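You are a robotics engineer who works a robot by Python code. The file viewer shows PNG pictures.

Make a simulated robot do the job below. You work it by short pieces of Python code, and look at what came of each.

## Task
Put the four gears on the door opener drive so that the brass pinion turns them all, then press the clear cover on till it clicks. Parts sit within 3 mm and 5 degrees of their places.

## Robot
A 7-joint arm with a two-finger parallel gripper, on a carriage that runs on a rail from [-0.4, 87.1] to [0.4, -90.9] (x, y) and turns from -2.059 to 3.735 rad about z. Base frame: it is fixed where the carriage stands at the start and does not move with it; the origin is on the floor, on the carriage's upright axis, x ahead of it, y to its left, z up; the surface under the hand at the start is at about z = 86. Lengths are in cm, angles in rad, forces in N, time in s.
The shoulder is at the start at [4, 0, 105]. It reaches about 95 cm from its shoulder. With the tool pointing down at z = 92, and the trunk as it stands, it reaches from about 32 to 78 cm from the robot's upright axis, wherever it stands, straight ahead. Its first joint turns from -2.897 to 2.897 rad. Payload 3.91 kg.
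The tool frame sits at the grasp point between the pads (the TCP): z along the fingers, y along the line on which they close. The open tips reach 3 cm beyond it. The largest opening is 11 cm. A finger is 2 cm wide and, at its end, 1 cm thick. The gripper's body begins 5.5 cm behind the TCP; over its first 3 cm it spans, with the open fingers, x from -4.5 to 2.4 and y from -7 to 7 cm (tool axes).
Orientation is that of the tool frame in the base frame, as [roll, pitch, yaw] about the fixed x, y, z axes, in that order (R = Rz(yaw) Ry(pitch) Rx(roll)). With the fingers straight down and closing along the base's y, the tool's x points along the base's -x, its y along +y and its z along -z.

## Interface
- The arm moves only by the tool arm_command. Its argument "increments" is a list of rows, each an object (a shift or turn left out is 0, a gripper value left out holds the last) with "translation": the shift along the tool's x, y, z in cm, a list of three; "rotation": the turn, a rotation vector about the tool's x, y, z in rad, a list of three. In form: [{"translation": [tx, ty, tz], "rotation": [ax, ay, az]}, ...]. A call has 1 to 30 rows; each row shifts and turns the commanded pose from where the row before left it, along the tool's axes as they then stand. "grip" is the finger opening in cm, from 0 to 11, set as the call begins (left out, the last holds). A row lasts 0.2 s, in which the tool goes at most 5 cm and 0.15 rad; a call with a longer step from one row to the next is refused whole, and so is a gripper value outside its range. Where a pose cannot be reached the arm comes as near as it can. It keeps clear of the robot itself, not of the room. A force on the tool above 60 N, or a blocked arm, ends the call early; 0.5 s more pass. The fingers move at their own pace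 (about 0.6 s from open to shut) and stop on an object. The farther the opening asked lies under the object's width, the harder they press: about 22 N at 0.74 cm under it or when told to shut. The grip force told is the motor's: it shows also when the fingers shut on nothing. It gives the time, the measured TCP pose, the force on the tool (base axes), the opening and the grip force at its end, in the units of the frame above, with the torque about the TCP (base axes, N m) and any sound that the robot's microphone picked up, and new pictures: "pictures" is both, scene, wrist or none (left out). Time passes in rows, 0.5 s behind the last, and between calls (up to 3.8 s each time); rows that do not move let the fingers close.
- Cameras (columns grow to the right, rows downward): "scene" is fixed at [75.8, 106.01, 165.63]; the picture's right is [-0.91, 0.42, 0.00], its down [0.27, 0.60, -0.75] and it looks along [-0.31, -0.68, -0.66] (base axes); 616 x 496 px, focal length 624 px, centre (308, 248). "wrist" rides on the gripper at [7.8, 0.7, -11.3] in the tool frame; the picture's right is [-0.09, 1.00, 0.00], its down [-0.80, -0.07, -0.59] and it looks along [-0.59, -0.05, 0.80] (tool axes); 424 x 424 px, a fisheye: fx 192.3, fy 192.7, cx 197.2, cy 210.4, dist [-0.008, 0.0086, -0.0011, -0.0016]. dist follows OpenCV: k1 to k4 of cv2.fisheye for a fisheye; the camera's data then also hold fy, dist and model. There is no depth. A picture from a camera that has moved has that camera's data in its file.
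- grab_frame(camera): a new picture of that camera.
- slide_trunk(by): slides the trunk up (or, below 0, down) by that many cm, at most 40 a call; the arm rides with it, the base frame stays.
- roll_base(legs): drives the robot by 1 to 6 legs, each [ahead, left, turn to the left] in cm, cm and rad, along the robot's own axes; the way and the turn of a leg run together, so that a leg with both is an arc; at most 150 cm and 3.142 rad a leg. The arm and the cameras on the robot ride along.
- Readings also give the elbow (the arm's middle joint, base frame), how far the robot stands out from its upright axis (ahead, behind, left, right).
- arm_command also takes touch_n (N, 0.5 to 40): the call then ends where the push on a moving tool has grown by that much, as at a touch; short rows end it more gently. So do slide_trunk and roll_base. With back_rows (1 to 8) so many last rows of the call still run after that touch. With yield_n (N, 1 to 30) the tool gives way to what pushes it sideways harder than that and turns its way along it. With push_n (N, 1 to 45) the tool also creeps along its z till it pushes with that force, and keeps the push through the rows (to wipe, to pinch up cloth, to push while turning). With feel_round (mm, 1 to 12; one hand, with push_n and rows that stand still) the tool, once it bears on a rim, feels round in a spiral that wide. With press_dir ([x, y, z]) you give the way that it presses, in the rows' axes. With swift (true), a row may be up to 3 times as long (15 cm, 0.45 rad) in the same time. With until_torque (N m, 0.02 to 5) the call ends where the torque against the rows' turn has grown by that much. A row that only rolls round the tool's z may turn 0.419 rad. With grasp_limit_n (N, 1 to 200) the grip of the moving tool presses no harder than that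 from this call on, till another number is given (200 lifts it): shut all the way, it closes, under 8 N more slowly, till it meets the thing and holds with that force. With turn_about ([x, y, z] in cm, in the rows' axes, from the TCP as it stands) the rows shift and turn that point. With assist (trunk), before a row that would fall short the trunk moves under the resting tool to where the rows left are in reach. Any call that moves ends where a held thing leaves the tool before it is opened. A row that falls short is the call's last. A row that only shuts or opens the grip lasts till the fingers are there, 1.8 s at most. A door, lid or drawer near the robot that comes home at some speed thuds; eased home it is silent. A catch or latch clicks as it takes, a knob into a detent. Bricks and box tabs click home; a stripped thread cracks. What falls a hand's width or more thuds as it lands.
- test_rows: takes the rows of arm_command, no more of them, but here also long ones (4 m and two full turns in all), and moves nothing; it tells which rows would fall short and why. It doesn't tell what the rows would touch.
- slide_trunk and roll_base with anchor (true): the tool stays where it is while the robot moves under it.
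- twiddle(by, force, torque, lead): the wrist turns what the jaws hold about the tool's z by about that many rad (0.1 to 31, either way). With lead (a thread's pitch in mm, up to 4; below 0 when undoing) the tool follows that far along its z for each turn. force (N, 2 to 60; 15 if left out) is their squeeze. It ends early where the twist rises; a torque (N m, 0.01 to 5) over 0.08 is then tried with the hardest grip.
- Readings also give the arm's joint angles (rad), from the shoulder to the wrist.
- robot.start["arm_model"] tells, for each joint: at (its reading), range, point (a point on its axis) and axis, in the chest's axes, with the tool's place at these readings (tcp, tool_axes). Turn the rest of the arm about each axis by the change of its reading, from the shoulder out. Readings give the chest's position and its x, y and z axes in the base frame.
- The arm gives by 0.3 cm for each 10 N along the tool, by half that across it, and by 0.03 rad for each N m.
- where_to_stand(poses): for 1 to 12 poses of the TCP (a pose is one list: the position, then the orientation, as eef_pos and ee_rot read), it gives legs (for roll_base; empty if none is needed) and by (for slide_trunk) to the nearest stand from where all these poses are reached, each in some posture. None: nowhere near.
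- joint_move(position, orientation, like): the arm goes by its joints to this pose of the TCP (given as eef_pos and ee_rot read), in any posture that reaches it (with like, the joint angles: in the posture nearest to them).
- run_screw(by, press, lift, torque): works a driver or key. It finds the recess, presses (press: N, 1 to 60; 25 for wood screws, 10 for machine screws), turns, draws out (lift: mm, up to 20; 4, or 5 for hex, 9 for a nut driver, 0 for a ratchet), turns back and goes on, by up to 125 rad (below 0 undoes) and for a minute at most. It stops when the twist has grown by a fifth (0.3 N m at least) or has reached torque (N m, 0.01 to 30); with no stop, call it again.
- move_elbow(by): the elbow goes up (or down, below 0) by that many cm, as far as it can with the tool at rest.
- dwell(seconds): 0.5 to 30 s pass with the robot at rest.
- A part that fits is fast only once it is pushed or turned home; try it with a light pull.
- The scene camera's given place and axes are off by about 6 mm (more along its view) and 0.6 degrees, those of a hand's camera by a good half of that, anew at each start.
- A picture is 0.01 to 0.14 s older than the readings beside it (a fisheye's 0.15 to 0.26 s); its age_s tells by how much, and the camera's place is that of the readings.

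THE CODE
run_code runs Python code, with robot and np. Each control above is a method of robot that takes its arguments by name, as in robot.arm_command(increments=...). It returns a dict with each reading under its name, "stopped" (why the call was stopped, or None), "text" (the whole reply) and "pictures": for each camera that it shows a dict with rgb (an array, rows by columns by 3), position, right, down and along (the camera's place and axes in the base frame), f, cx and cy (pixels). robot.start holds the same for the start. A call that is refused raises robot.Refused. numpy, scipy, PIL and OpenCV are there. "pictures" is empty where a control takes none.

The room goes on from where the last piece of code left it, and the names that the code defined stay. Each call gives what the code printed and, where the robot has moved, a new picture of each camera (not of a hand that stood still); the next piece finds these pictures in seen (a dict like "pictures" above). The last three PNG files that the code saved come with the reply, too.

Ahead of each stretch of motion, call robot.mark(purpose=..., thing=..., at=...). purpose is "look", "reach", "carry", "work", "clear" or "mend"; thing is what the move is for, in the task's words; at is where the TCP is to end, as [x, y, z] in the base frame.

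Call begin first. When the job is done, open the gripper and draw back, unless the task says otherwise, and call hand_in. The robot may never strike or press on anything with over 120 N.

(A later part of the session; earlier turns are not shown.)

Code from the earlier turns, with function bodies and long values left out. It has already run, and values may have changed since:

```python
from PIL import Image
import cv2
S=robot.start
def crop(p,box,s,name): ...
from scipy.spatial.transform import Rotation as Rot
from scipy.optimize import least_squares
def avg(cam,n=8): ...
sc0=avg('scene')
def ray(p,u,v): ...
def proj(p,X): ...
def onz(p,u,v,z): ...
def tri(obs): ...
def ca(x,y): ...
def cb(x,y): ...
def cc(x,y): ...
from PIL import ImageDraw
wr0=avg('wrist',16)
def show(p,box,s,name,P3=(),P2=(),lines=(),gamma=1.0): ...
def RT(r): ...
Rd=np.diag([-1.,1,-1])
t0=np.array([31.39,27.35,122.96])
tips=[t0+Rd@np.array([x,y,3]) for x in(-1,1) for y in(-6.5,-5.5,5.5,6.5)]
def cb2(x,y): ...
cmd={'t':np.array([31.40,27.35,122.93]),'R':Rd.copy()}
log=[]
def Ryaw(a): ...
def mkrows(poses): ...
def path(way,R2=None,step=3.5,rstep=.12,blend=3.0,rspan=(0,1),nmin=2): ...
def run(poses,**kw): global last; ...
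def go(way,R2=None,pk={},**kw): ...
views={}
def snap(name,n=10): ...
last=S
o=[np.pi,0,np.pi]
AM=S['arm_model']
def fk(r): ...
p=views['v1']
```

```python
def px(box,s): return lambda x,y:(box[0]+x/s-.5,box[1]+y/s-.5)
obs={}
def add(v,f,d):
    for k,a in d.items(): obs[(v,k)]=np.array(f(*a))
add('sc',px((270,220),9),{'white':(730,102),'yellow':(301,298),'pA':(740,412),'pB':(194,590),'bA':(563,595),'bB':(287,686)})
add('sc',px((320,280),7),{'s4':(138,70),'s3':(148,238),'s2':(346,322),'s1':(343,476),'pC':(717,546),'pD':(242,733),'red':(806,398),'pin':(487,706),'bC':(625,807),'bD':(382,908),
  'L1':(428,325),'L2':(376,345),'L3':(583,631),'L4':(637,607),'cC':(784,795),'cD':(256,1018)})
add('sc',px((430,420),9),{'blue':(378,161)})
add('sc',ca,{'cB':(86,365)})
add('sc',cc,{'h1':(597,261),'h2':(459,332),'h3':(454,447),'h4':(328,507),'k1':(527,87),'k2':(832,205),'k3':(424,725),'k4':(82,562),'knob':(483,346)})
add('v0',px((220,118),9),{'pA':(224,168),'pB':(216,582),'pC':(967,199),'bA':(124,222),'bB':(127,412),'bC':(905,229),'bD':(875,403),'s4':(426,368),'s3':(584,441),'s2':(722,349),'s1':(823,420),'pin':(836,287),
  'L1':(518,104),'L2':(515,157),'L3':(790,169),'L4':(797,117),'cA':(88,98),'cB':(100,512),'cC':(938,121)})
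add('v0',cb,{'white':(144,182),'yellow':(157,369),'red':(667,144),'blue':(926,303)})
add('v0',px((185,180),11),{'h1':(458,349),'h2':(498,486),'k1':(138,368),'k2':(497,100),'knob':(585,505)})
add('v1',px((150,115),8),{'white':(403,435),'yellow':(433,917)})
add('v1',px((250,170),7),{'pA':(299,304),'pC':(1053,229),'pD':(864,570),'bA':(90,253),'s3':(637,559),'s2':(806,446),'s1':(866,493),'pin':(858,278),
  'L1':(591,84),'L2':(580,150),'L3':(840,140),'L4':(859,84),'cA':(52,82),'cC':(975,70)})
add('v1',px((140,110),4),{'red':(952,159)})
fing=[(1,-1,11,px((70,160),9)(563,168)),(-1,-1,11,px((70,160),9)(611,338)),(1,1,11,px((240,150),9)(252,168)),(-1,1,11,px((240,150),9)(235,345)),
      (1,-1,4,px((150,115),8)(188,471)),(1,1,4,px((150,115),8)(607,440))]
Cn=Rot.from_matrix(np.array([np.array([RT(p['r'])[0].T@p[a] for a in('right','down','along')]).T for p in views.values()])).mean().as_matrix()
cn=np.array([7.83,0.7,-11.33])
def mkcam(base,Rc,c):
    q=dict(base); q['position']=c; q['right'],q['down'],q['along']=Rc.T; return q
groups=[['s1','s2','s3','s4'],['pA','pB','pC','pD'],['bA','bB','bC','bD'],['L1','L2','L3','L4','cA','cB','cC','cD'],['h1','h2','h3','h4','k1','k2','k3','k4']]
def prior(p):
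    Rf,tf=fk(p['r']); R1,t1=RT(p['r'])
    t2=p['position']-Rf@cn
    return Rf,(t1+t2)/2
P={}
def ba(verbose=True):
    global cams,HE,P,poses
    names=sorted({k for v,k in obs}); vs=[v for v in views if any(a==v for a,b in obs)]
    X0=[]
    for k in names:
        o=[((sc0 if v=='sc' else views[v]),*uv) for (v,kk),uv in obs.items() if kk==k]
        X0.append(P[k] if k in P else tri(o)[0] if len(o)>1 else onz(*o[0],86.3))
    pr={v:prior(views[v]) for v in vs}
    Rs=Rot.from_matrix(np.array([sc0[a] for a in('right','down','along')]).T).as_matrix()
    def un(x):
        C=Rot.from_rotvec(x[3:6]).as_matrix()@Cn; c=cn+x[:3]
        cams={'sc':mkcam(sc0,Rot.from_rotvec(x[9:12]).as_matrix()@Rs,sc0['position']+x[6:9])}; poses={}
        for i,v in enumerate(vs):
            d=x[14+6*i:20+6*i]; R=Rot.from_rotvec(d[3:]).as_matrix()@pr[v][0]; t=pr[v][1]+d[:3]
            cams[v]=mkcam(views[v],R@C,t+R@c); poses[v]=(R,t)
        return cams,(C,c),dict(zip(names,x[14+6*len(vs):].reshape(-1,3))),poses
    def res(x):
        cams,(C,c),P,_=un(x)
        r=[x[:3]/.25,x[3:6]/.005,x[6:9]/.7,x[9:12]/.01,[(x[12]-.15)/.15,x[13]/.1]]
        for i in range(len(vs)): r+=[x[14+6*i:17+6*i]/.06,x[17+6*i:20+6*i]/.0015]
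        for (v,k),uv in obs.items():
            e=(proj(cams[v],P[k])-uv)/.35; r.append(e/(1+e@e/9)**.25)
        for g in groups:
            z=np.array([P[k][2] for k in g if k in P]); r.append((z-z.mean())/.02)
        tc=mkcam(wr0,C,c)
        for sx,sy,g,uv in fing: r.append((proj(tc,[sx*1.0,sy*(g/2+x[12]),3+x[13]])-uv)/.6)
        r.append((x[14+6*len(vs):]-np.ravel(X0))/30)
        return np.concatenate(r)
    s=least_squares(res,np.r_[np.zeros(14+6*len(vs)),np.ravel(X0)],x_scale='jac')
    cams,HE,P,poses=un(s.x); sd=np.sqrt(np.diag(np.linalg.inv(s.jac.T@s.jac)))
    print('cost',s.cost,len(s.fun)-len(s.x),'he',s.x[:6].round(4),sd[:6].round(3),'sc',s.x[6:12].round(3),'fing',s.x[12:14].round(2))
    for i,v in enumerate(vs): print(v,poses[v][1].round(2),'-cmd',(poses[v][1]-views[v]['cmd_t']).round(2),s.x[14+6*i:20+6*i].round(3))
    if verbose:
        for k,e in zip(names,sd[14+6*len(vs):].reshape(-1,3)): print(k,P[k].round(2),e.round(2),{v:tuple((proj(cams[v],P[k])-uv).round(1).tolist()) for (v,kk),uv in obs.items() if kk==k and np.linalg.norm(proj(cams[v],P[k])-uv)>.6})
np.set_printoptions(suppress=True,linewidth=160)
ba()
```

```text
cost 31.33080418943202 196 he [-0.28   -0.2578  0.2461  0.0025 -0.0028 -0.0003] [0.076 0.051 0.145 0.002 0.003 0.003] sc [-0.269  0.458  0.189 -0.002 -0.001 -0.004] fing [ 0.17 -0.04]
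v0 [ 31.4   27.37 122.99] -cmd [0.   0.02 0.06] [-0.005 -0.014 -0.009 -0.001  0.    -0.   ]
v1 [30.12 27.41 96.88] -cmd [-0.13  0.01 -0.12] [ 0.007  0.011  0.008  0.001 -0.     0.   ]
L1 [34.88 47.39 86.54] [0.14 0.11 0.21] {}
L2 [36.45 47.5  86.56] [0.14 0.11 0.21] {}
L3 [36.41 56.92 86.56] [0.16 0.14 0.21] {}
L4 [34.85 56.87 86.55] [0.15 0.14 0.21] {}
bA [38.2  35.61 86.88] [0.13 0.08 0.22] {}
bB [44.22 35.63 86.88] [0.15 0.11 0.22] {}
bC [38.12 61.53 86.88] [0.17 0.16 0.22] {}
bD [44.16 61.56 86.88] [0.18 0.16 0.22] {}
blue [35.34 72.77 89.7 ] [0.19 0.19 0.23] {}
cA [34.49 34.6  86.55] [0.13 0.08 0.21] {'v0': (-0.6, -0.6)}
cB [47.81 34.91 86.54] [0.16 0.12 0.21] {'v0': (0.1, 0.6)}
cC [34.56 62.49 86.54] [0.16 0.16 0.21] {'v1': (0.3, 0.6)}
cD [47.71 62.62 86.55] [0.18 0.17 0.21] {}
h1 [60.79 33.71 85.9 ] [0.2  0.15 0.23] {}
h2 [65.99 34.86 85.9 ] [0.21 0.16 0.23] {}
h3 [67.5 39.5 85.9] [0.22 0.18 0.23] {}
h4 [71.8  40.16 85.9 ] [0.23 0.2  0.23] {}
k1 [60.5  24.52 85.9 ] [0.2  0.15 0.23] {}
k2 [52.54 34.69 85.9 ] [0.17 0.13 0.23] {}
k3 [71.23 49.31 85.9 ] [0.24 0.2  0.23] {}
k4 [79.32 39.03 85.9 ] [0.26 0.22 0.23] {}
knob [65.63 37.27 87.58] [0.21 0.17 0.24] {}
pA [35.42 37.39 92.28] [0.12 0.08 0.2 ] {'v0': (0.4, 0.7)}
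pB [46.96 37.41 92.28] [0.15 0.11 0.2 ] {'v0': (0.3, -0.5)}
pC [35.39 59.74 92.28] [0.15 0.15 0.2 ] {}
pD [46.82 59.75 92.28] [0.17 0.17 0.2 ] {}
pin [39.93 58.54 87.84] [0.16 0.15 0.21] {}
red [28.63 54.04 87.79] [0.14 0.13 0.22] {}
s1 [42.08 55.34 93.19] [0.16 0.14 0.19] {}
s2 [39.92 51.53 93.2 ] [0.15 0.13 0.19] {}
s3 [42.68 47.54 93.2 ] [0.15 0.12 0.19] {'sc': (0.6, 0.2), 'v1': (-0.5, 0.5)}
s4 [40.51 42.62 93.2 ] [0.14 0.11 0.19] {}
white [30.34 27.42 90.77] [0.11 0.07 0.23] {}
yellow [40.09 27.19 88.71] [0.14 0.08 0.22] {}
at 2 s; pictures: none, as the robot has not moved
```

```python
from scipy.ndimage import map_coordinates
def samp(p,X):
    uv=proj(p,X); return np.stack([map_coordinates(p['f32'][...,c],[uv[...,1],uv[...,0]],order=3,mode='nearest') for c in range(3)],-1)
def rect(p,c,half,n=500,circles=(),gamma=.8,marks=()):
    # picture: right = +y, down = +x
    g=(np.arange(n)+.5)/n*2*half-half; X=np.zeros((n,n,3)); X[...,0]=c[0]+g[:,None]; X[...,1]=c[1]+g[None,:]; X[...,2]=c[2]
    im=Image.fromarray((255*(np.clip(samp(p,X),0,255)/255)**gamma).astype(np.uint8)); d=ImageDraw.Draw(im); s=n/2/half
    for r in circles: d.ellipse([n/2-r*s,n/2-r*s,n/2+r*s,n/2+r*s],outline=(0,255,255))
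    for m in marks:
        x,y=n/2+(m[1]-c[1])*s,n/2+(m[0]-c[0])*s; d.ellipse([x-2,y-2,x+2,y+2],fill=(255,0,255))
    return im
def tile(ims,name,cols=2):
    w,h=ims[0].size; o=Image.new('RGB',(w*cols,h*((len(ims)+cols-1)//cols)))
    for i,m in enumerate(ims): o.paste(m,(w*(i%cols),h*(i//cols)))
    o.save(name)
def circ(c,r,n=72):
    a=np.linspace(0,2*np.pi,n+1); return np.c_[c[0]+r*np.cos(a),c[1]+r*np.sin(a),np.full(n+1,c[2])]
def at(k,z): return np.r_[P[k][:2],z]
tile([rect(cams['v1'],at('white',86.45),3.6,circles=[3.0]),rect(cams['v1'],at('yellow',86.45),4.4,circles=[3.8]),rect(cams['sc'],P['pin'],2,circles=[1.2]),rect(cams['sc'],at('blue',86.45),4,circles=[3.4]),rect(cams['sc'],at('red',86.45),5,circles=[4.2]),rect(cams['v1'],at('red',86.45),5,circles=[4.2])],'a.png',3)
def teeth(p,c,r,Ns,w=(1,1,1),arc=None):
    a=np.linspace(0,2*np.pi,720,endpoint=False) if arc is None else np.radians(np.linspace(*arc,500))
    f=samp(p,np.c_[c[0]+r*np.cos(a),c[1]+r*np.sin(a),np.full(len(a),c[2])])@np.array(w,float); f-=f.mean()
    if arc is not None: f*=np.hanning(len(a))**.5
    o=[(abs(z),N,np.degrees(np.angle(z))/N) for N in Ns for z in [np.mean(f*np.exp(1j*N*a))]]
    return [(N,round(float(m),1),round(float(ph),2)) for m,N,ph in sorted(o)[::-1][:3]]
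print('white',teeth(cams['v1'],at('white',86.45),2.8,range(20,45)),teeth(cams['sc'],at('white',86.45),2.8,range(20,45)))
print('pin',teeth(cams['sc'],P['pin'],1.0,range(7,15)))
print('yellow',teeth(cams['v1'],at('yellow',86.45),3.6,range(20,45)))
print('blue',teeth(cams['sc'],at('blue',86.45),3.2,range(20,45)))
print('red',teeth(cams['sc'],at('red',86.45),4.0,range(20,50)))
for a,b in [('pin','s1'),('s1','s2'),('s2','s3'),('s3','s4')]: d=P[b]-P[a]; print(a,b,np.hypot(*d[:2]).round(2),np.degrees(np.arctan2(d[1],d[0])).round(1))
L=[circ(at('white',z),r) for z,r in[(85.8,3),(87.6,1.2),(90.77,.7)]]+[circ(at('yellow',z),r) for z,r in[(85.8,3.8),(87.6,1.4),(88.7,.7)]]
show(cams['sc'],(275,222,375,285),11,'b.png',lines=L)
```

```text
white [(29, 39.8, 5.38), (28, 36.0, -0.69), (27, 21.2, 0.44)] [(30, 15.5, 4.86), (29, 12.6, 2.17), (31, 8.4, 5.66)]
pin [(10, 67.7, 16.37), (9, 25.1, 11.23), (8, 22.1, -12.34)]
yellow [(37, 15.3, -3.77), (38, 10.3, 0.98), (36, 7.9, 1.49)]
blue [(33, 24.3, -1.91), (34, 17.6, -0.66), (29, 14.1, 4.59)]
red [(41, 13.8, -1.27), (39, 11.8, 1.03), (37, 10.0, 3.19)]
pin s1 3.86 -56.0
s1 s2 4.38 -119.5
s2 s3 4.85 -55.4
s3 s4 5.38 -113.7
at 2 s; pictures: a.png, b.png
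```

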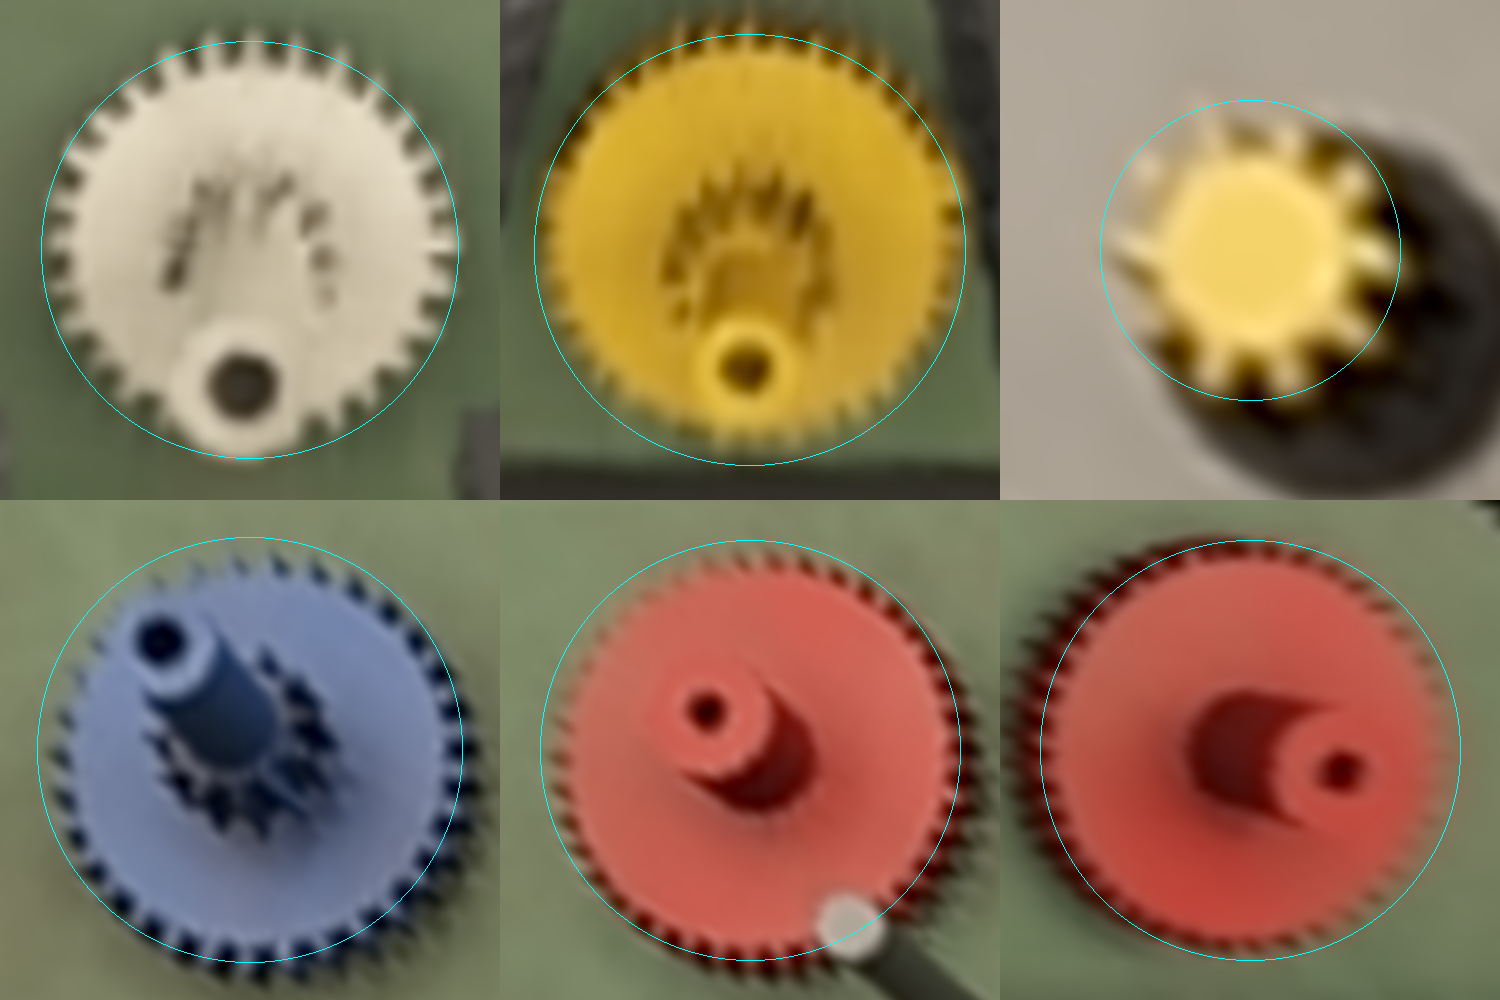

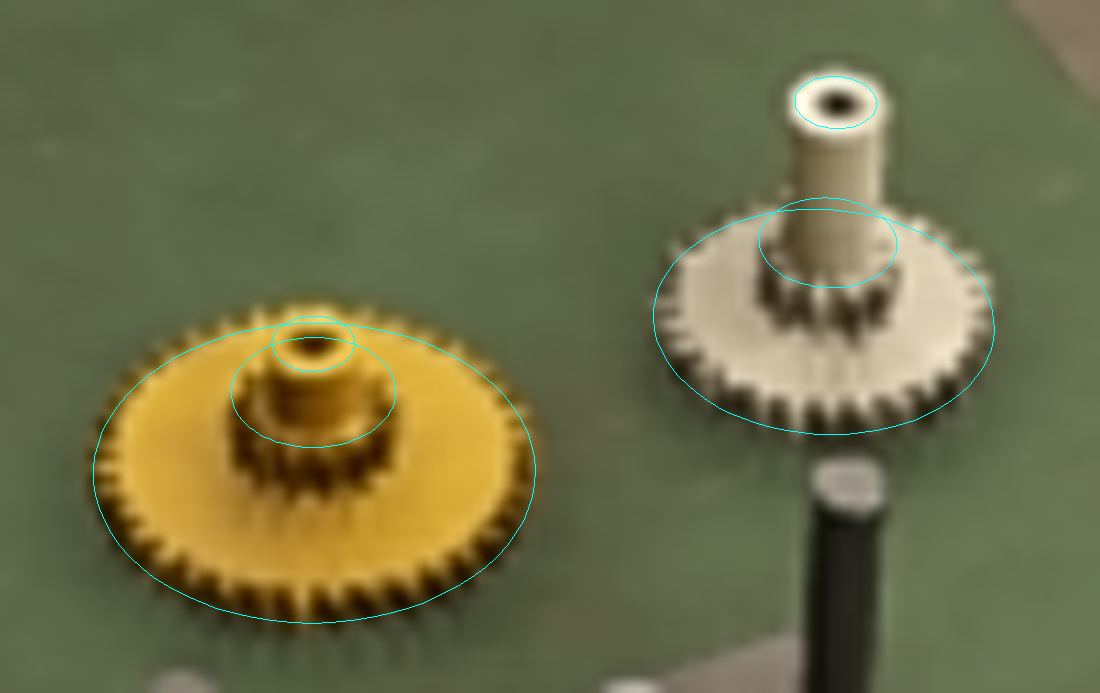

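```python
from scipy.optimize import minimize
def gearfit(p,c,r,N,w=(1,1,1),arcs=((0,360),),span=.3,dr=(-.06,.06)):
    A=[np.radians(np.arange(a,b,.75)) for a,b in arcs]
    g=p['f32']@np.array(w,float)
    def Z(xy):
        z=0;n=0
        for a in A:
            for d in dr:
                uv=proj(p,np.c_[xy[0]+(r+d)*np.cos(a),xy[1]+(r+d)*np.sin(a),np.full(len(a),c[2])])
                f=map_coordinates(g,[uv[:,1],uv[:,0]],order=1); 
                from scipy.ndimage import uniform_filter1d
                f=f-uniform_filter1d(f,int(round(360/N/.75)),mode='nearest')
                z+=np.sum(f*np.exp(1j*N*a)); n+=len(a)
        return z/n
    if span==0: xy=np.array(c[:2])
    else:
        G=[(c[0]+i,c[1]+j) for i in np.linspace(-span,span,9) for j in np.linspace(-span,span,9)]
        x0=np.array(max(G,key=lambda q:abs(Z(q))))
        xy=minimize(lambda q:-abs(Z(q)),x0,method='Nelder-Mead',options={'initial_simplex':[x0,x0+[.03,0],x0+[0,.03]],'xatol':.002}).x
    z=Z(xy); return N,xy.round(3),round(float(abs(z)),1),round(float(np.degrees(np.angle(z))/N),2)
for N in (27,28,29,30): print('w',gearfit(cams['v1'],at('white',86.4),2.8,N),gearfit(cams['sc'],at('white',86.4),2.8,N))
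for N in (35,36,37,38): print('y',gearfit(cams['v1'],at('yellow',86.4),3.6,N),gearfit(cams['sc'],at('yellow',86.4),3.6,N))
for N in (31,32,33,34): print('b',gearfit(cams['sc'],at('blue',86.4),3.2,N))
for N in (39,40,41,42): print('r',gearfit(cams['v1'],at('red',86.4),4,N),gearfit(cams['sc'],at('red',86.4),4,N))
def hold(n=1): return [(cmd['t'].copy(),cmd['R'].copy())]*n
go([[30.42,27.41,91.5]],pk=dict(step=2.0))
run(hold(1),grip=0)
p=snap('v2')
show(p,(140,120,270,250),8,'a.png',gamma=.8)
```

```text
w (27, array([30.102, 27.506]), 34.5, -6.16) (27, array([30.476, 27.796]), 17.4, -2.71)
w (28, array([30.246, 27.444]), 47.4, -0.48) (28, array([30.426, 27.627]), 20.0, 0.0)
w (29, array([30.39 , 27.459]), 34.8, 5.91) (29, array([30.434, 27.479]), 16.6, 3.42)
w (30, array([30.505, 27.478]), 23.7, -0.01) (30, array([30.402, 27.365]), 12.8, 5.92)
y (35, array([39.901, 27.372]), 11.2, -1.34) (35, array([40.251, 27.207]), 13.7, 2.88)
y (36, array([39.947, 27.224]), 15.7, 1.57) (36, array([40.161, 27.369]), 19.8, 1.49)
y (37, array([40.076, 27.159]), 12.3, -4.13) (37, array([40.015, 27.376]), 14.6, 1.31)
y (38, array([40.082, 27.03 ]), 8.8, -1.37) (38, array([40.079, 27.131]), 8.6, -4.39)
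b (31, array([35.544, 72.943]), 32.3, -4.61)
b (32, array([35.437, 72.85 ]), 28.7, -3.22)
b (33, array([35.359, 72.778]), 20.9, -1.81)
b (34, array([35.277, 72.738]), 13.6, -0.92)
r (39, array([28.596, 53.891]), 11.4, 0.28) (39, array([28.831, 54.236]), 18.4, -3.39)
r (40, array([28.65, 54.02]), 8.8, -2.49) (40, array([28.709, 54.124]), 15.7, -2.27)
r (41, array([28.765, 54.014]), 8.2, 2.18) (41, array([28.561, 54.143]), 11.7, -2.37)
r (42, array([28.863, 54.075]), 4.7, -1.27) (42, array([28.519, 54.   ]), 6.9, -0.49)
clock: 3.7
eef_pos: [30.26, 27.46, 91.39]
ee_rot: [-3.141, -0.002, -3.142]
wrist_force: [0.0, 0.1, -0.1]
wrist_torque: [0.01, 0.0, -0.04]
finger_gap: 3.99
gripper_force: 0.0
joint angles: [-0.707, 0.312, 0.112, 2.253, -0.063, 0.579, 0.866]
elbow: [15.26, 10.12, 139.96]
joints allow a turn about the tool's z of: [2.967, -4.887]
trunk travel left (down, up): [-49.5, 9.5]
robot x, y, heading: [-0.02, -0.04, -0.004]
stands out: [36.2, 20.9, 108.1, 112.0]
chest position: [-0.02, -0.16, 104.91]
chest axes: [[1.0, 0.0, 0.0001], [0.0, 1.0, 0.0001], [-0.0001, -0.0001, 1.0]]
cmd [30.42 27.41 91.5 ]
clock: 4.2
eef_pos: [30.26, 27.45, 91.36]
ee_rot: [-3.141, -0.002, -3.142]
wrist_force: [-0.2, 1.0, -0.1]
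mean force: [-0.2, 0.1, 0.13]
wrist_torque: [-0.02, -0.01, 0.0]
finger_gap: 1.49
gripper_force: 21.8
joint angles: [-0.707, 0.312, 0.112, 2.253, -0.065, 0.578, 0.866]
elbow: [15.26, 10.12, 139.96]
joints allow a turn about the tool's z of: [2.967, -4.887]
trunk travel left (down, up): [-49.5, 9.5]
robot x, y, heading: [-0.02, -0.04, -0.004]
stands out: [36.2, 20.9, 108.1, 112.0]
chest position: [-0.01, -0.15, 104.91]
chest axes: [[1.0, 0.0, 0.0], [0.0, 1.0, 0.0], [0.0, 0.0, 1.0]]
cmd [30.42 27.41 91.5 ]
noise 1.023936197003277 None
at 4 s; pictures: scene, wrist, a.png
```

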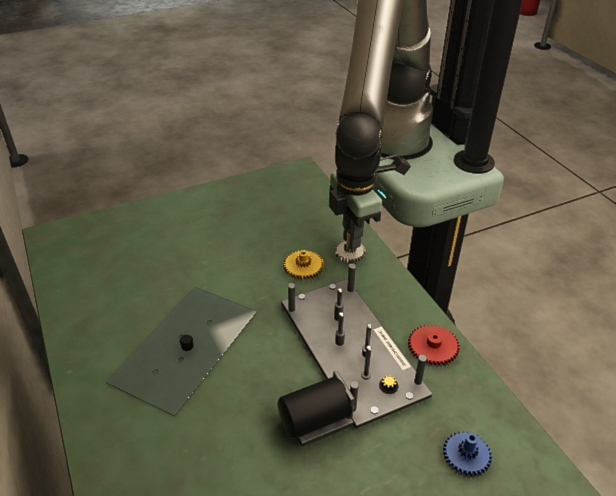

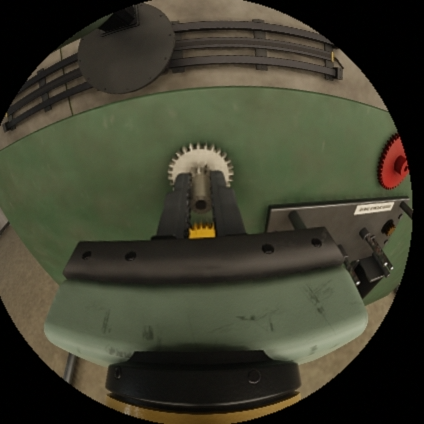

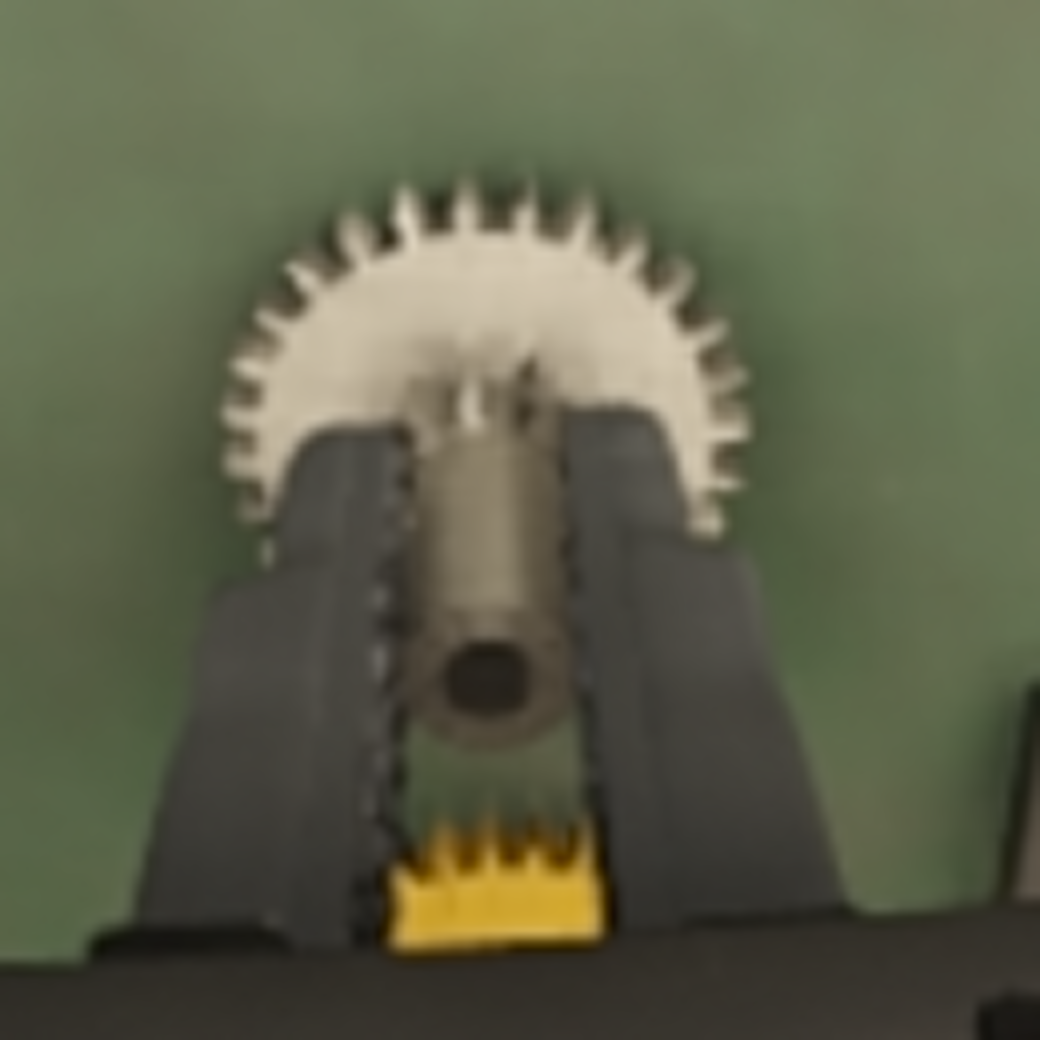

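```python
robot.mark(purpose='carry',thing='white gear',at=[42.1,55.35,92.6])
go([[30.42,27.41,96],[35.5,27.41,101.5]],pk=dict(step=3.0))
last=robot.roll_base(legs=[[-0.09,20,0]]); print(last['text'])
cmd['t']=np.array(last['eef_pos'])+[.13,0,.12]
p=snap('v3')
show(p,(110,100,350,260),6,'a.png',gamma=.8)
```

```text
clock: 5.8
eef_pos: [35.31, 27.25, 101.55]
ee_rot: [-3.141, -0.002, -3.142]
wrist_force: [-0.2, 0.2, 0.0]
wrist_torque: [0.0, 0.01, 0.02]
finger_gap: 1.49
gripper_force: 22.9
joint angles: [-0.627, 0.195, 0.099, 2.051, -0.024, 0.897, 0.74]
elbow: [12.95, 6.77, 141.85]
joints allow a turn about the tool's z of: [2.443, -4.712]
trunk travel left (down, up): [-49.5, 9.5]
robot x, y, heading: [-0.02, -0.04, -0.004]
stands out: [41.2, 20.9, 108.1, 112.0]
chest position: [-0.01, -0.15, 104.91]
chest axes: [[1.0, 0.0, 0.0], [0.0, 1.0, 0.0], [0.0, 0.0, 1.0]]
cmd [ 35.5   27.41 101.5 ]
clock: 7.6
eef_pos: [35.38, 47.22, 101.52]
ee_rot: [-3.141, 0.0, 3.136]
wrist_force: [0.1, 0.6, 0.2]
wrist_torque: [-0.01, -0.01, -0.01]
finger_gap: 1.49
gripper_force: 21.8
joint angles: [-0.627, 0.195, 0.099, 2.053, -0.024, 0.895, 0.74]
elbow: [12.87, 26.76, 141.61]
trunk travel left (down, up): [-49.5, 9.5]
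robot x, y, heading: [0.16, 20.04, -0.002]
stands out: [41.2, 20.9, 88.2, 132.0]
chest position: [0.01, 20.1, 105.15]
chest axes: [[1.0, -0.0033, 0.0], [0.0033, 1.0, -0.0001], [0.0, 0.0001, 1.0]]
noise 1.0374895674059055 None
at 8 s; pictures: scene, wrist, a.png
```

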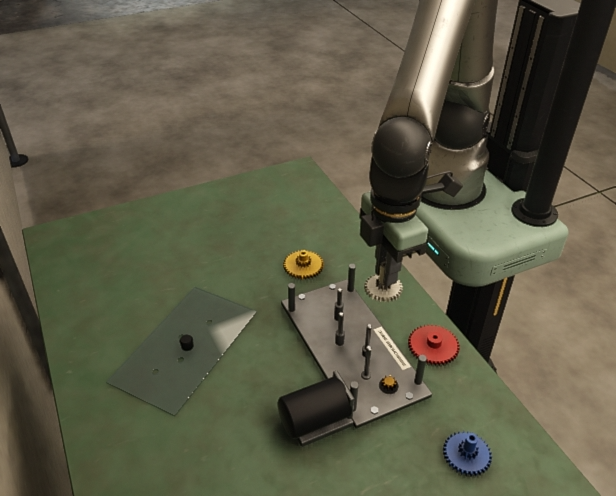

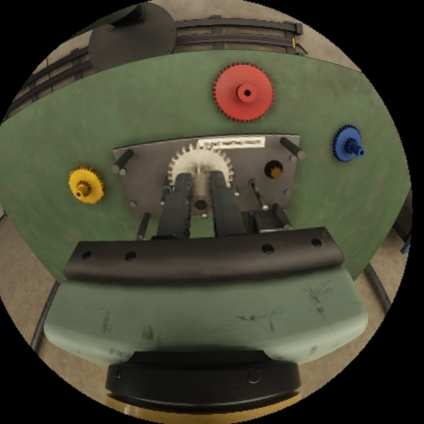

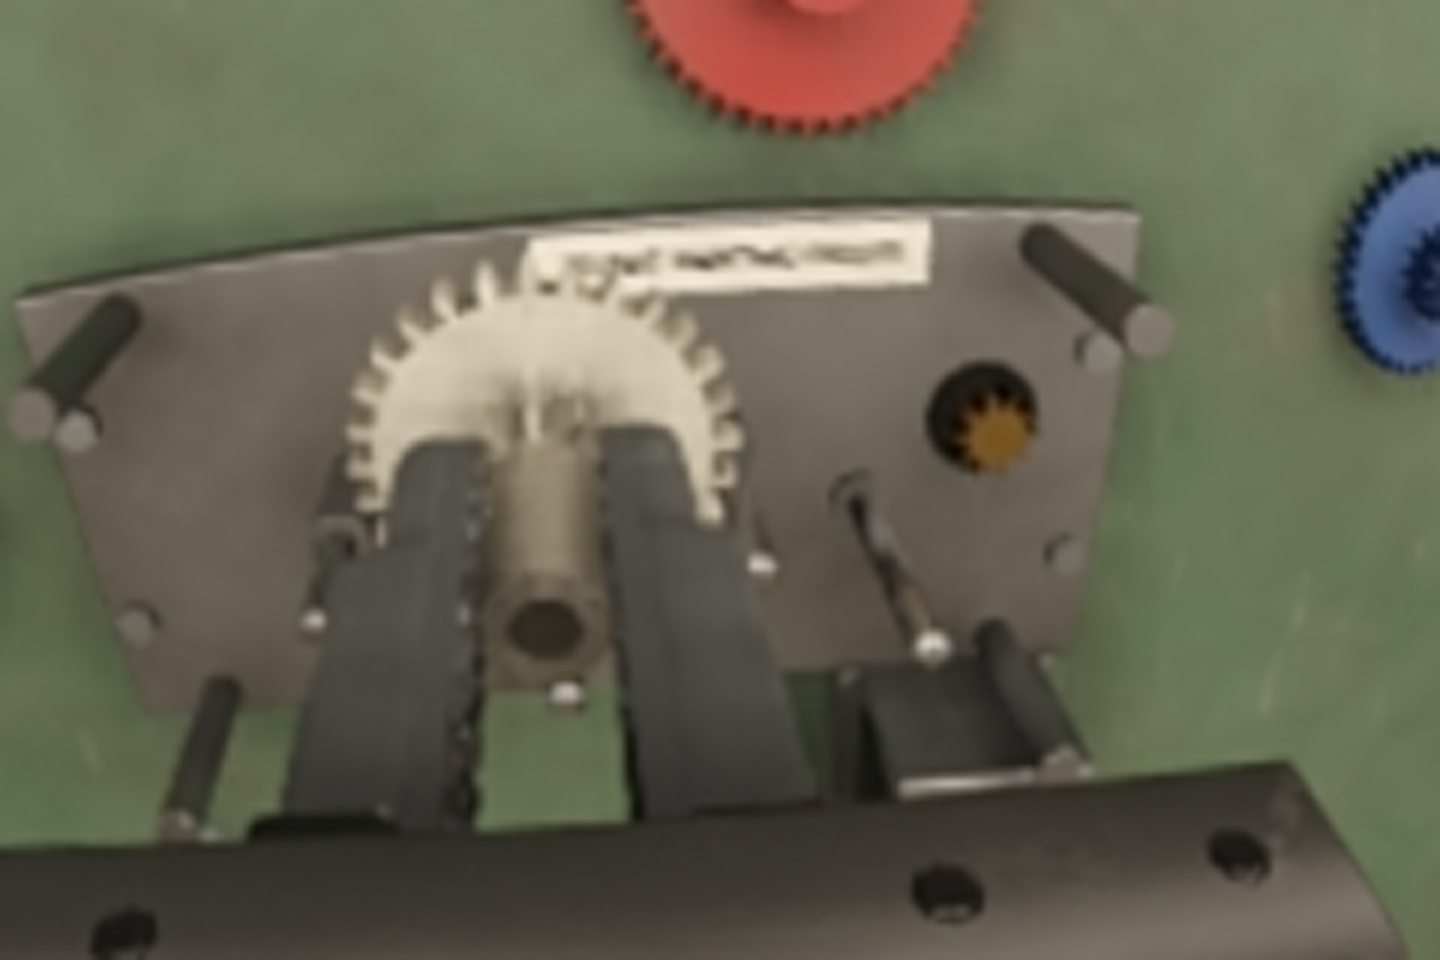

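```python
p=views['v3']
show(p,(225,130,315,240),11,'a.png',gamma=.8)
show(p,(60,140,215,245),8,'b.png',gamma=.8)
show(p,(205,55,375,170),8,'c.png',gamma=.8)
```

```text
at 8 s; pictures: a.png, b.png, c.png
```

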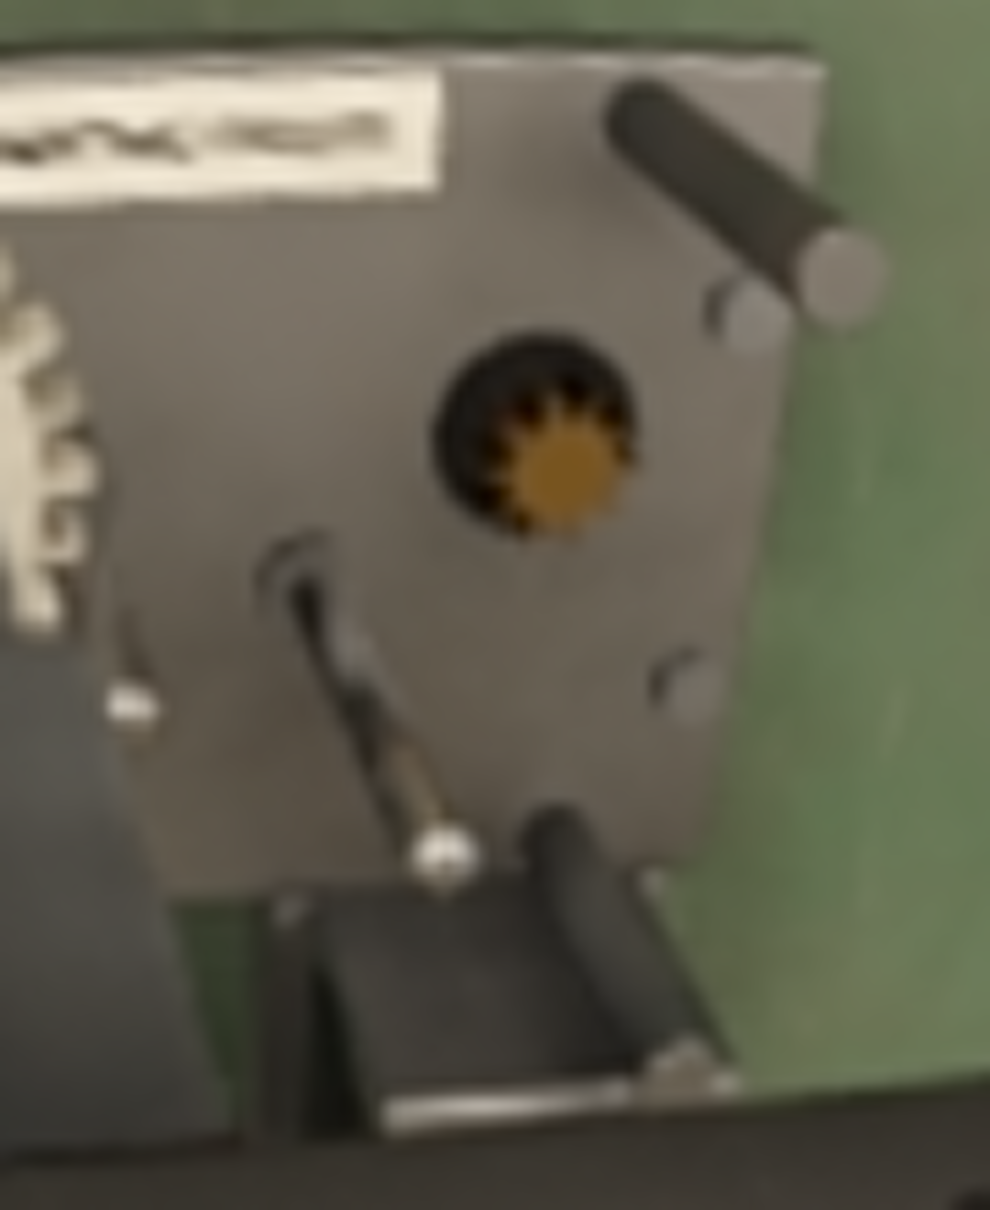

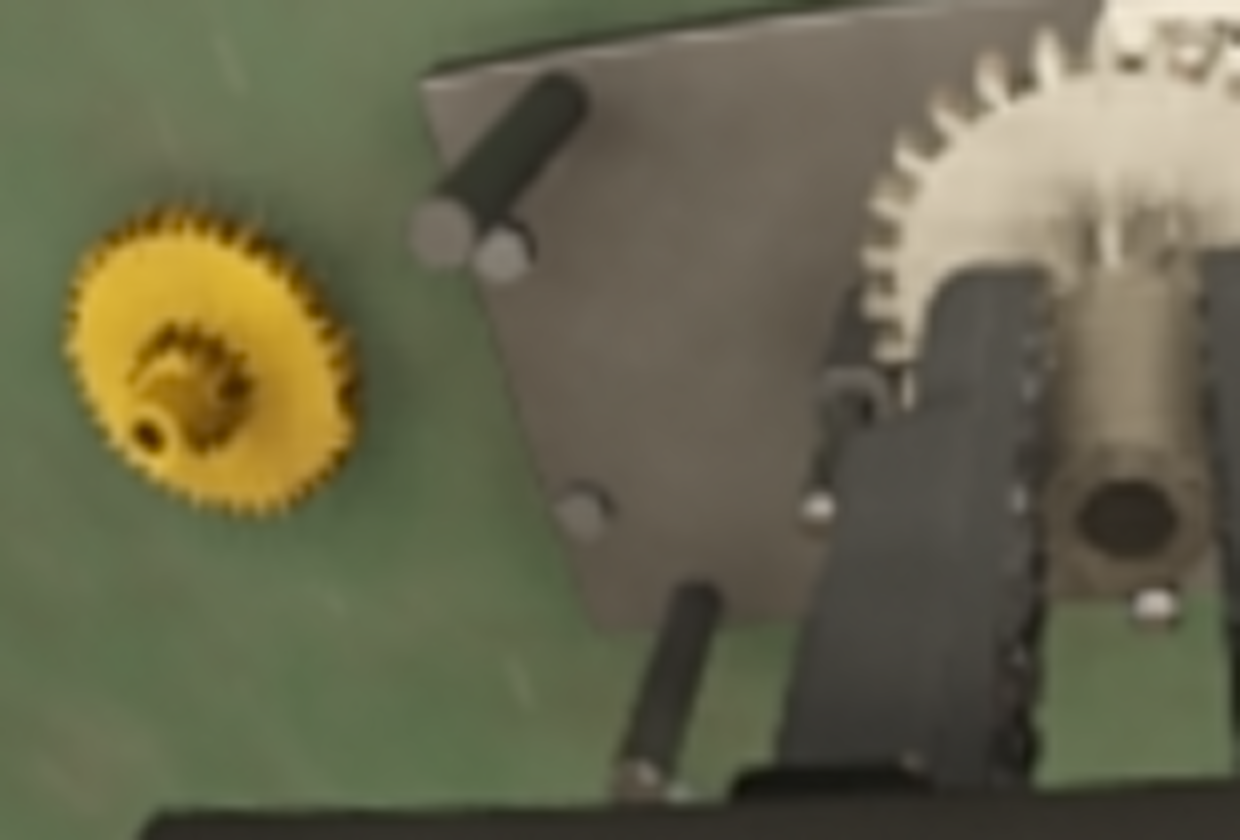

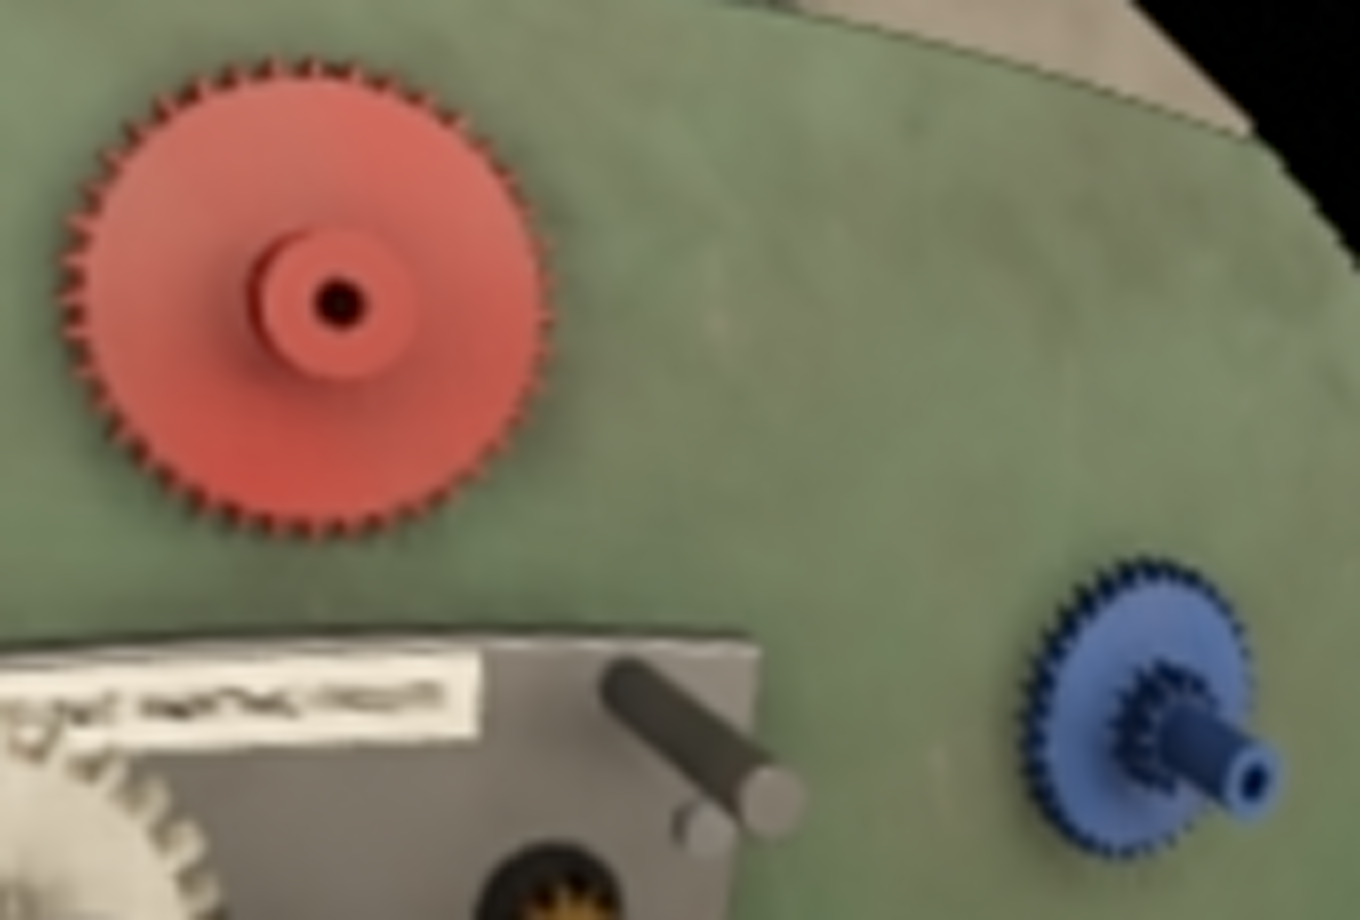

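```python
add('v3',px((225,130),11),{'pC':(842,275),'bC':(753,318),'bD':(694,692),'pin':(565,472),'s1':(445,858),'s2':(134,709),'L3':(438,189),'L4':(441,71),'cC':(824,62),'pD':(683,1076)})
add('v3',px((60,140),8),{'pA':(443,233),'bA':(502,254),'bB':(580,514),'s4':(819,511),'s3':(1154,609),'yellow':(148,435),'cA':(421,82),'pB':(640,784)})
add('v3',px((205,55),8),{'red':(340,304),'blue':(1253,779)})
ba()
def toolcam(p): return mkcam(p,HE[0],HE[1])
def handcam(p):
    # camera in a frame with origin at the TCP and axes like the base's when the tool is at Rd
    return mkcam(p,Rd@HE[0],Rd@HE[1])
for v in('v2','v3'):
    hc=handcam(views[v])
    for z in (-4.8,-5.0,-5.2): print(v,z,gearfit(hc,[0,0,z],2.8,28,arcs=((80,280),)))
hc=handcam(views['v3'])
for z in(-.5,-.7,-.9): print(onz(hc,*px((60,140),8)(1128,518),z).round(2))
print('pin',gearfit(cams['v3'],P['pin'],1.0,10,w=(1,0,-1),span=.1),gearfit(cams['sc'],P['pin'],1.0,10,span=.1),gearfit(cams['sc'],P['pin'],1.0,10,w=(1,0,-1),span=.1))
for N in (39,40,41): print('r',gearfit(cams['v3'],at('red',86.4),4,N,w=(1,0,0)))
for N in (31,32,33): print('b',gearfit(cams['v3'],at('blue',86.4),3.2,N,w=(0,0,1)))
L=[circ(at('s1',z),r) for z,r in[(86.9,.8),(93,.4)]]+[circ(at('pin',86.6),1.5),circ(at('pC',86.55),.55)]
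show(cams['v3'],(225,130,315,240),11,'a.png',gamma=.8,lines=L)
tile([rect(hc,[0,0,-5.0],3.5,700,circles=[2.55,3.0]),rect(cams['v3'],P['pin'],2,700,circles=[1.2])],'b.png')
```

```text
cost 54.34372306442248 236 he [-0.2691 -0.2348  0.2336  0.0023 -0.0033  0.0032] [0.075 0.04  0.145 0.002 0.002 0.003] sc [-0.232 -0.394 -0.166 -0.003  0.001 -0.008] fing [ 0.17 -0.04]
v0 [ 31.4   27.32 122.98] -cmd [ 0.   -0.03  0.05] [-0.007 -0.06  -0.02  -0.001  0.    -0.001]
v1 [30.18 27.38 97.01] -cmd [-0.07 -0.02  0.01] [ 0.067 -0.023  0.138  0.002 -0.001  0.   ]
v3 [ 35.32  47.29 101.39] -cmd [-0.19  0.07 -0.25] [-0.058  0.086 -0.117 -0.     0.001  0.   ]
L1 [34.87 47.14 86.94] [0.1  0.08 0.17] {}
L2 [36.42 47.24 86.96] [0.11 0.08 0.17] {'sc': (-0.5, 0.4)}
L3 [36.41 56.54 86.96] [0.11 0.09 0.17] {}
L4 [34.84 56.5  86.95] [0.11 0.09 0.17] {}
bA [38.09 35.46 87.32] [0.1  0.06 0.17] {}
bB [44.06 35.41 87.32] [0.11 0.08 0.17] {}
bC [38.14 61.17 87.32] [0.12 0.1  0.17] {}
bD [44.14 61.17 87.32] [0.13 0.1  0.17] {}
blue [35.48 72.37 90.21] [0.13 0.13 0.18] {}
cA [34.52 34.55 86.94] [0.1  0.06 0.17] {'v1': (0.7, 0.7)}
cB [47.62 34.69 86.94] [0.13 0.1  0.17] {}
cC [34.58 62.07 86.93] [0.12 0.1  0.17] {'sc': (0.3, -0.5)}
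cD [47.65 62.18 86.95] [0.14 0.12 0.17] {}
h1 [60.49 33.48 86.34] [0.15 0.12 0.19] {}
h2 [65.65 34.61 86.35] [0.16 0.13 0.19] {}
h3 [67.17 39.21 86.35] [0.16 0.14 0.19] {}
h4 [71.44 39.84 86.35] [0.17 0.15 0.19] {}
k1 [60.16 24.37 86.35] [0.16 0.13 0.19] {}
k2 [52.31 34.48 86.35] [0.13 0.1  0.19] {}
k3 [70.92 48.92 86.35] [0.17 0.15 0.19] {}
k4 [78.88 38.7  86.35] [0.19 0.18 0.19] {}
knob [65.31 36.99 88.  ] [0.16 0.14 0.21] {}
pA [35.37 37.22 92.66] [0.09 0.06 0.17] {'v0': (0.4, 0.7)}
pB [46.77 37.23 92.66] [0.12 0.08 0.17] {'v0': (0.4, -0.6)}
pC [35.43 59.39 92.66] [0.11 0.09 0.17] {}
pD [46.8  59.38 92.66] [0.13 0.1  0.17] {}
pin [39.93 58.16 88.25] [0.12 0.09 0.18] {}
red [28.69 53.74 88.2 ] [0.1  0.08 0.18] {}
s1 [42.08 55.01 93.56] [0.11 0.08 0.17] {}
s2 [39.87 51.25 93.56] [0.1  0.07 0.16] {}
s3 [42.63 47.21 93.57] [0.11 0.07 0.17] {'v1': (-0.8, 0.8)}
s4 [40.38 42.32 93.56] [0.1  0.07 0.17] {}
white [30.27 27.39 91.22] [0.1  0.06 0.19] {}
yellow [39.91 27.11 89.16] [0.11 0.07 0.18] {}
v2 -4.8 (28, array([0.287, 0.018]), 61.4, -0.65)
v2 -5.0 (28, array([0.38 , 0.025]), 60.8, -0.48)
v2 -5.2 (28, array([0.474, 0.011]), 58.3, -0.62)
v3 -4.8 (28, array([ 0.298, -0.004]), 43.7, -0.52)
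v3 -5.0 (28, array([ 0.399, -0.016]), 44.5, -0.6)
v3 -5.2 (28, array([0.139, 0.137]), 18.0, -5.97)
[ 0.52 -0.03 -0.5 ]
[ 0.66 -0.04 -0.7 ]
[ 0.8  -0.05 -0.9 ]
pin (10, array([39.932, 58.14 ]), 0.8, 16.69) (10, array([39.925, 58.186]), 46.0, 16.1) (10, array([39.981, 58.256]), 4.3, 16.21)
r (39, array([28.697, 53.711]), 5.1, -0.28)
r (40, array([28.686, 53.853]), 7.1, -2.42)
r (41, array([28.753, 53.97 ]), 4.4, 3.5)
b (31, array([35.573, 72.711]), 2.4, -0.77)
b (32, array([35.746, 72.646]), 1.8, 3.77)
b (33, array([35.313, 72.438]), 1.3, 1.84)
at 8 s; pictures: a.png, b.png
```

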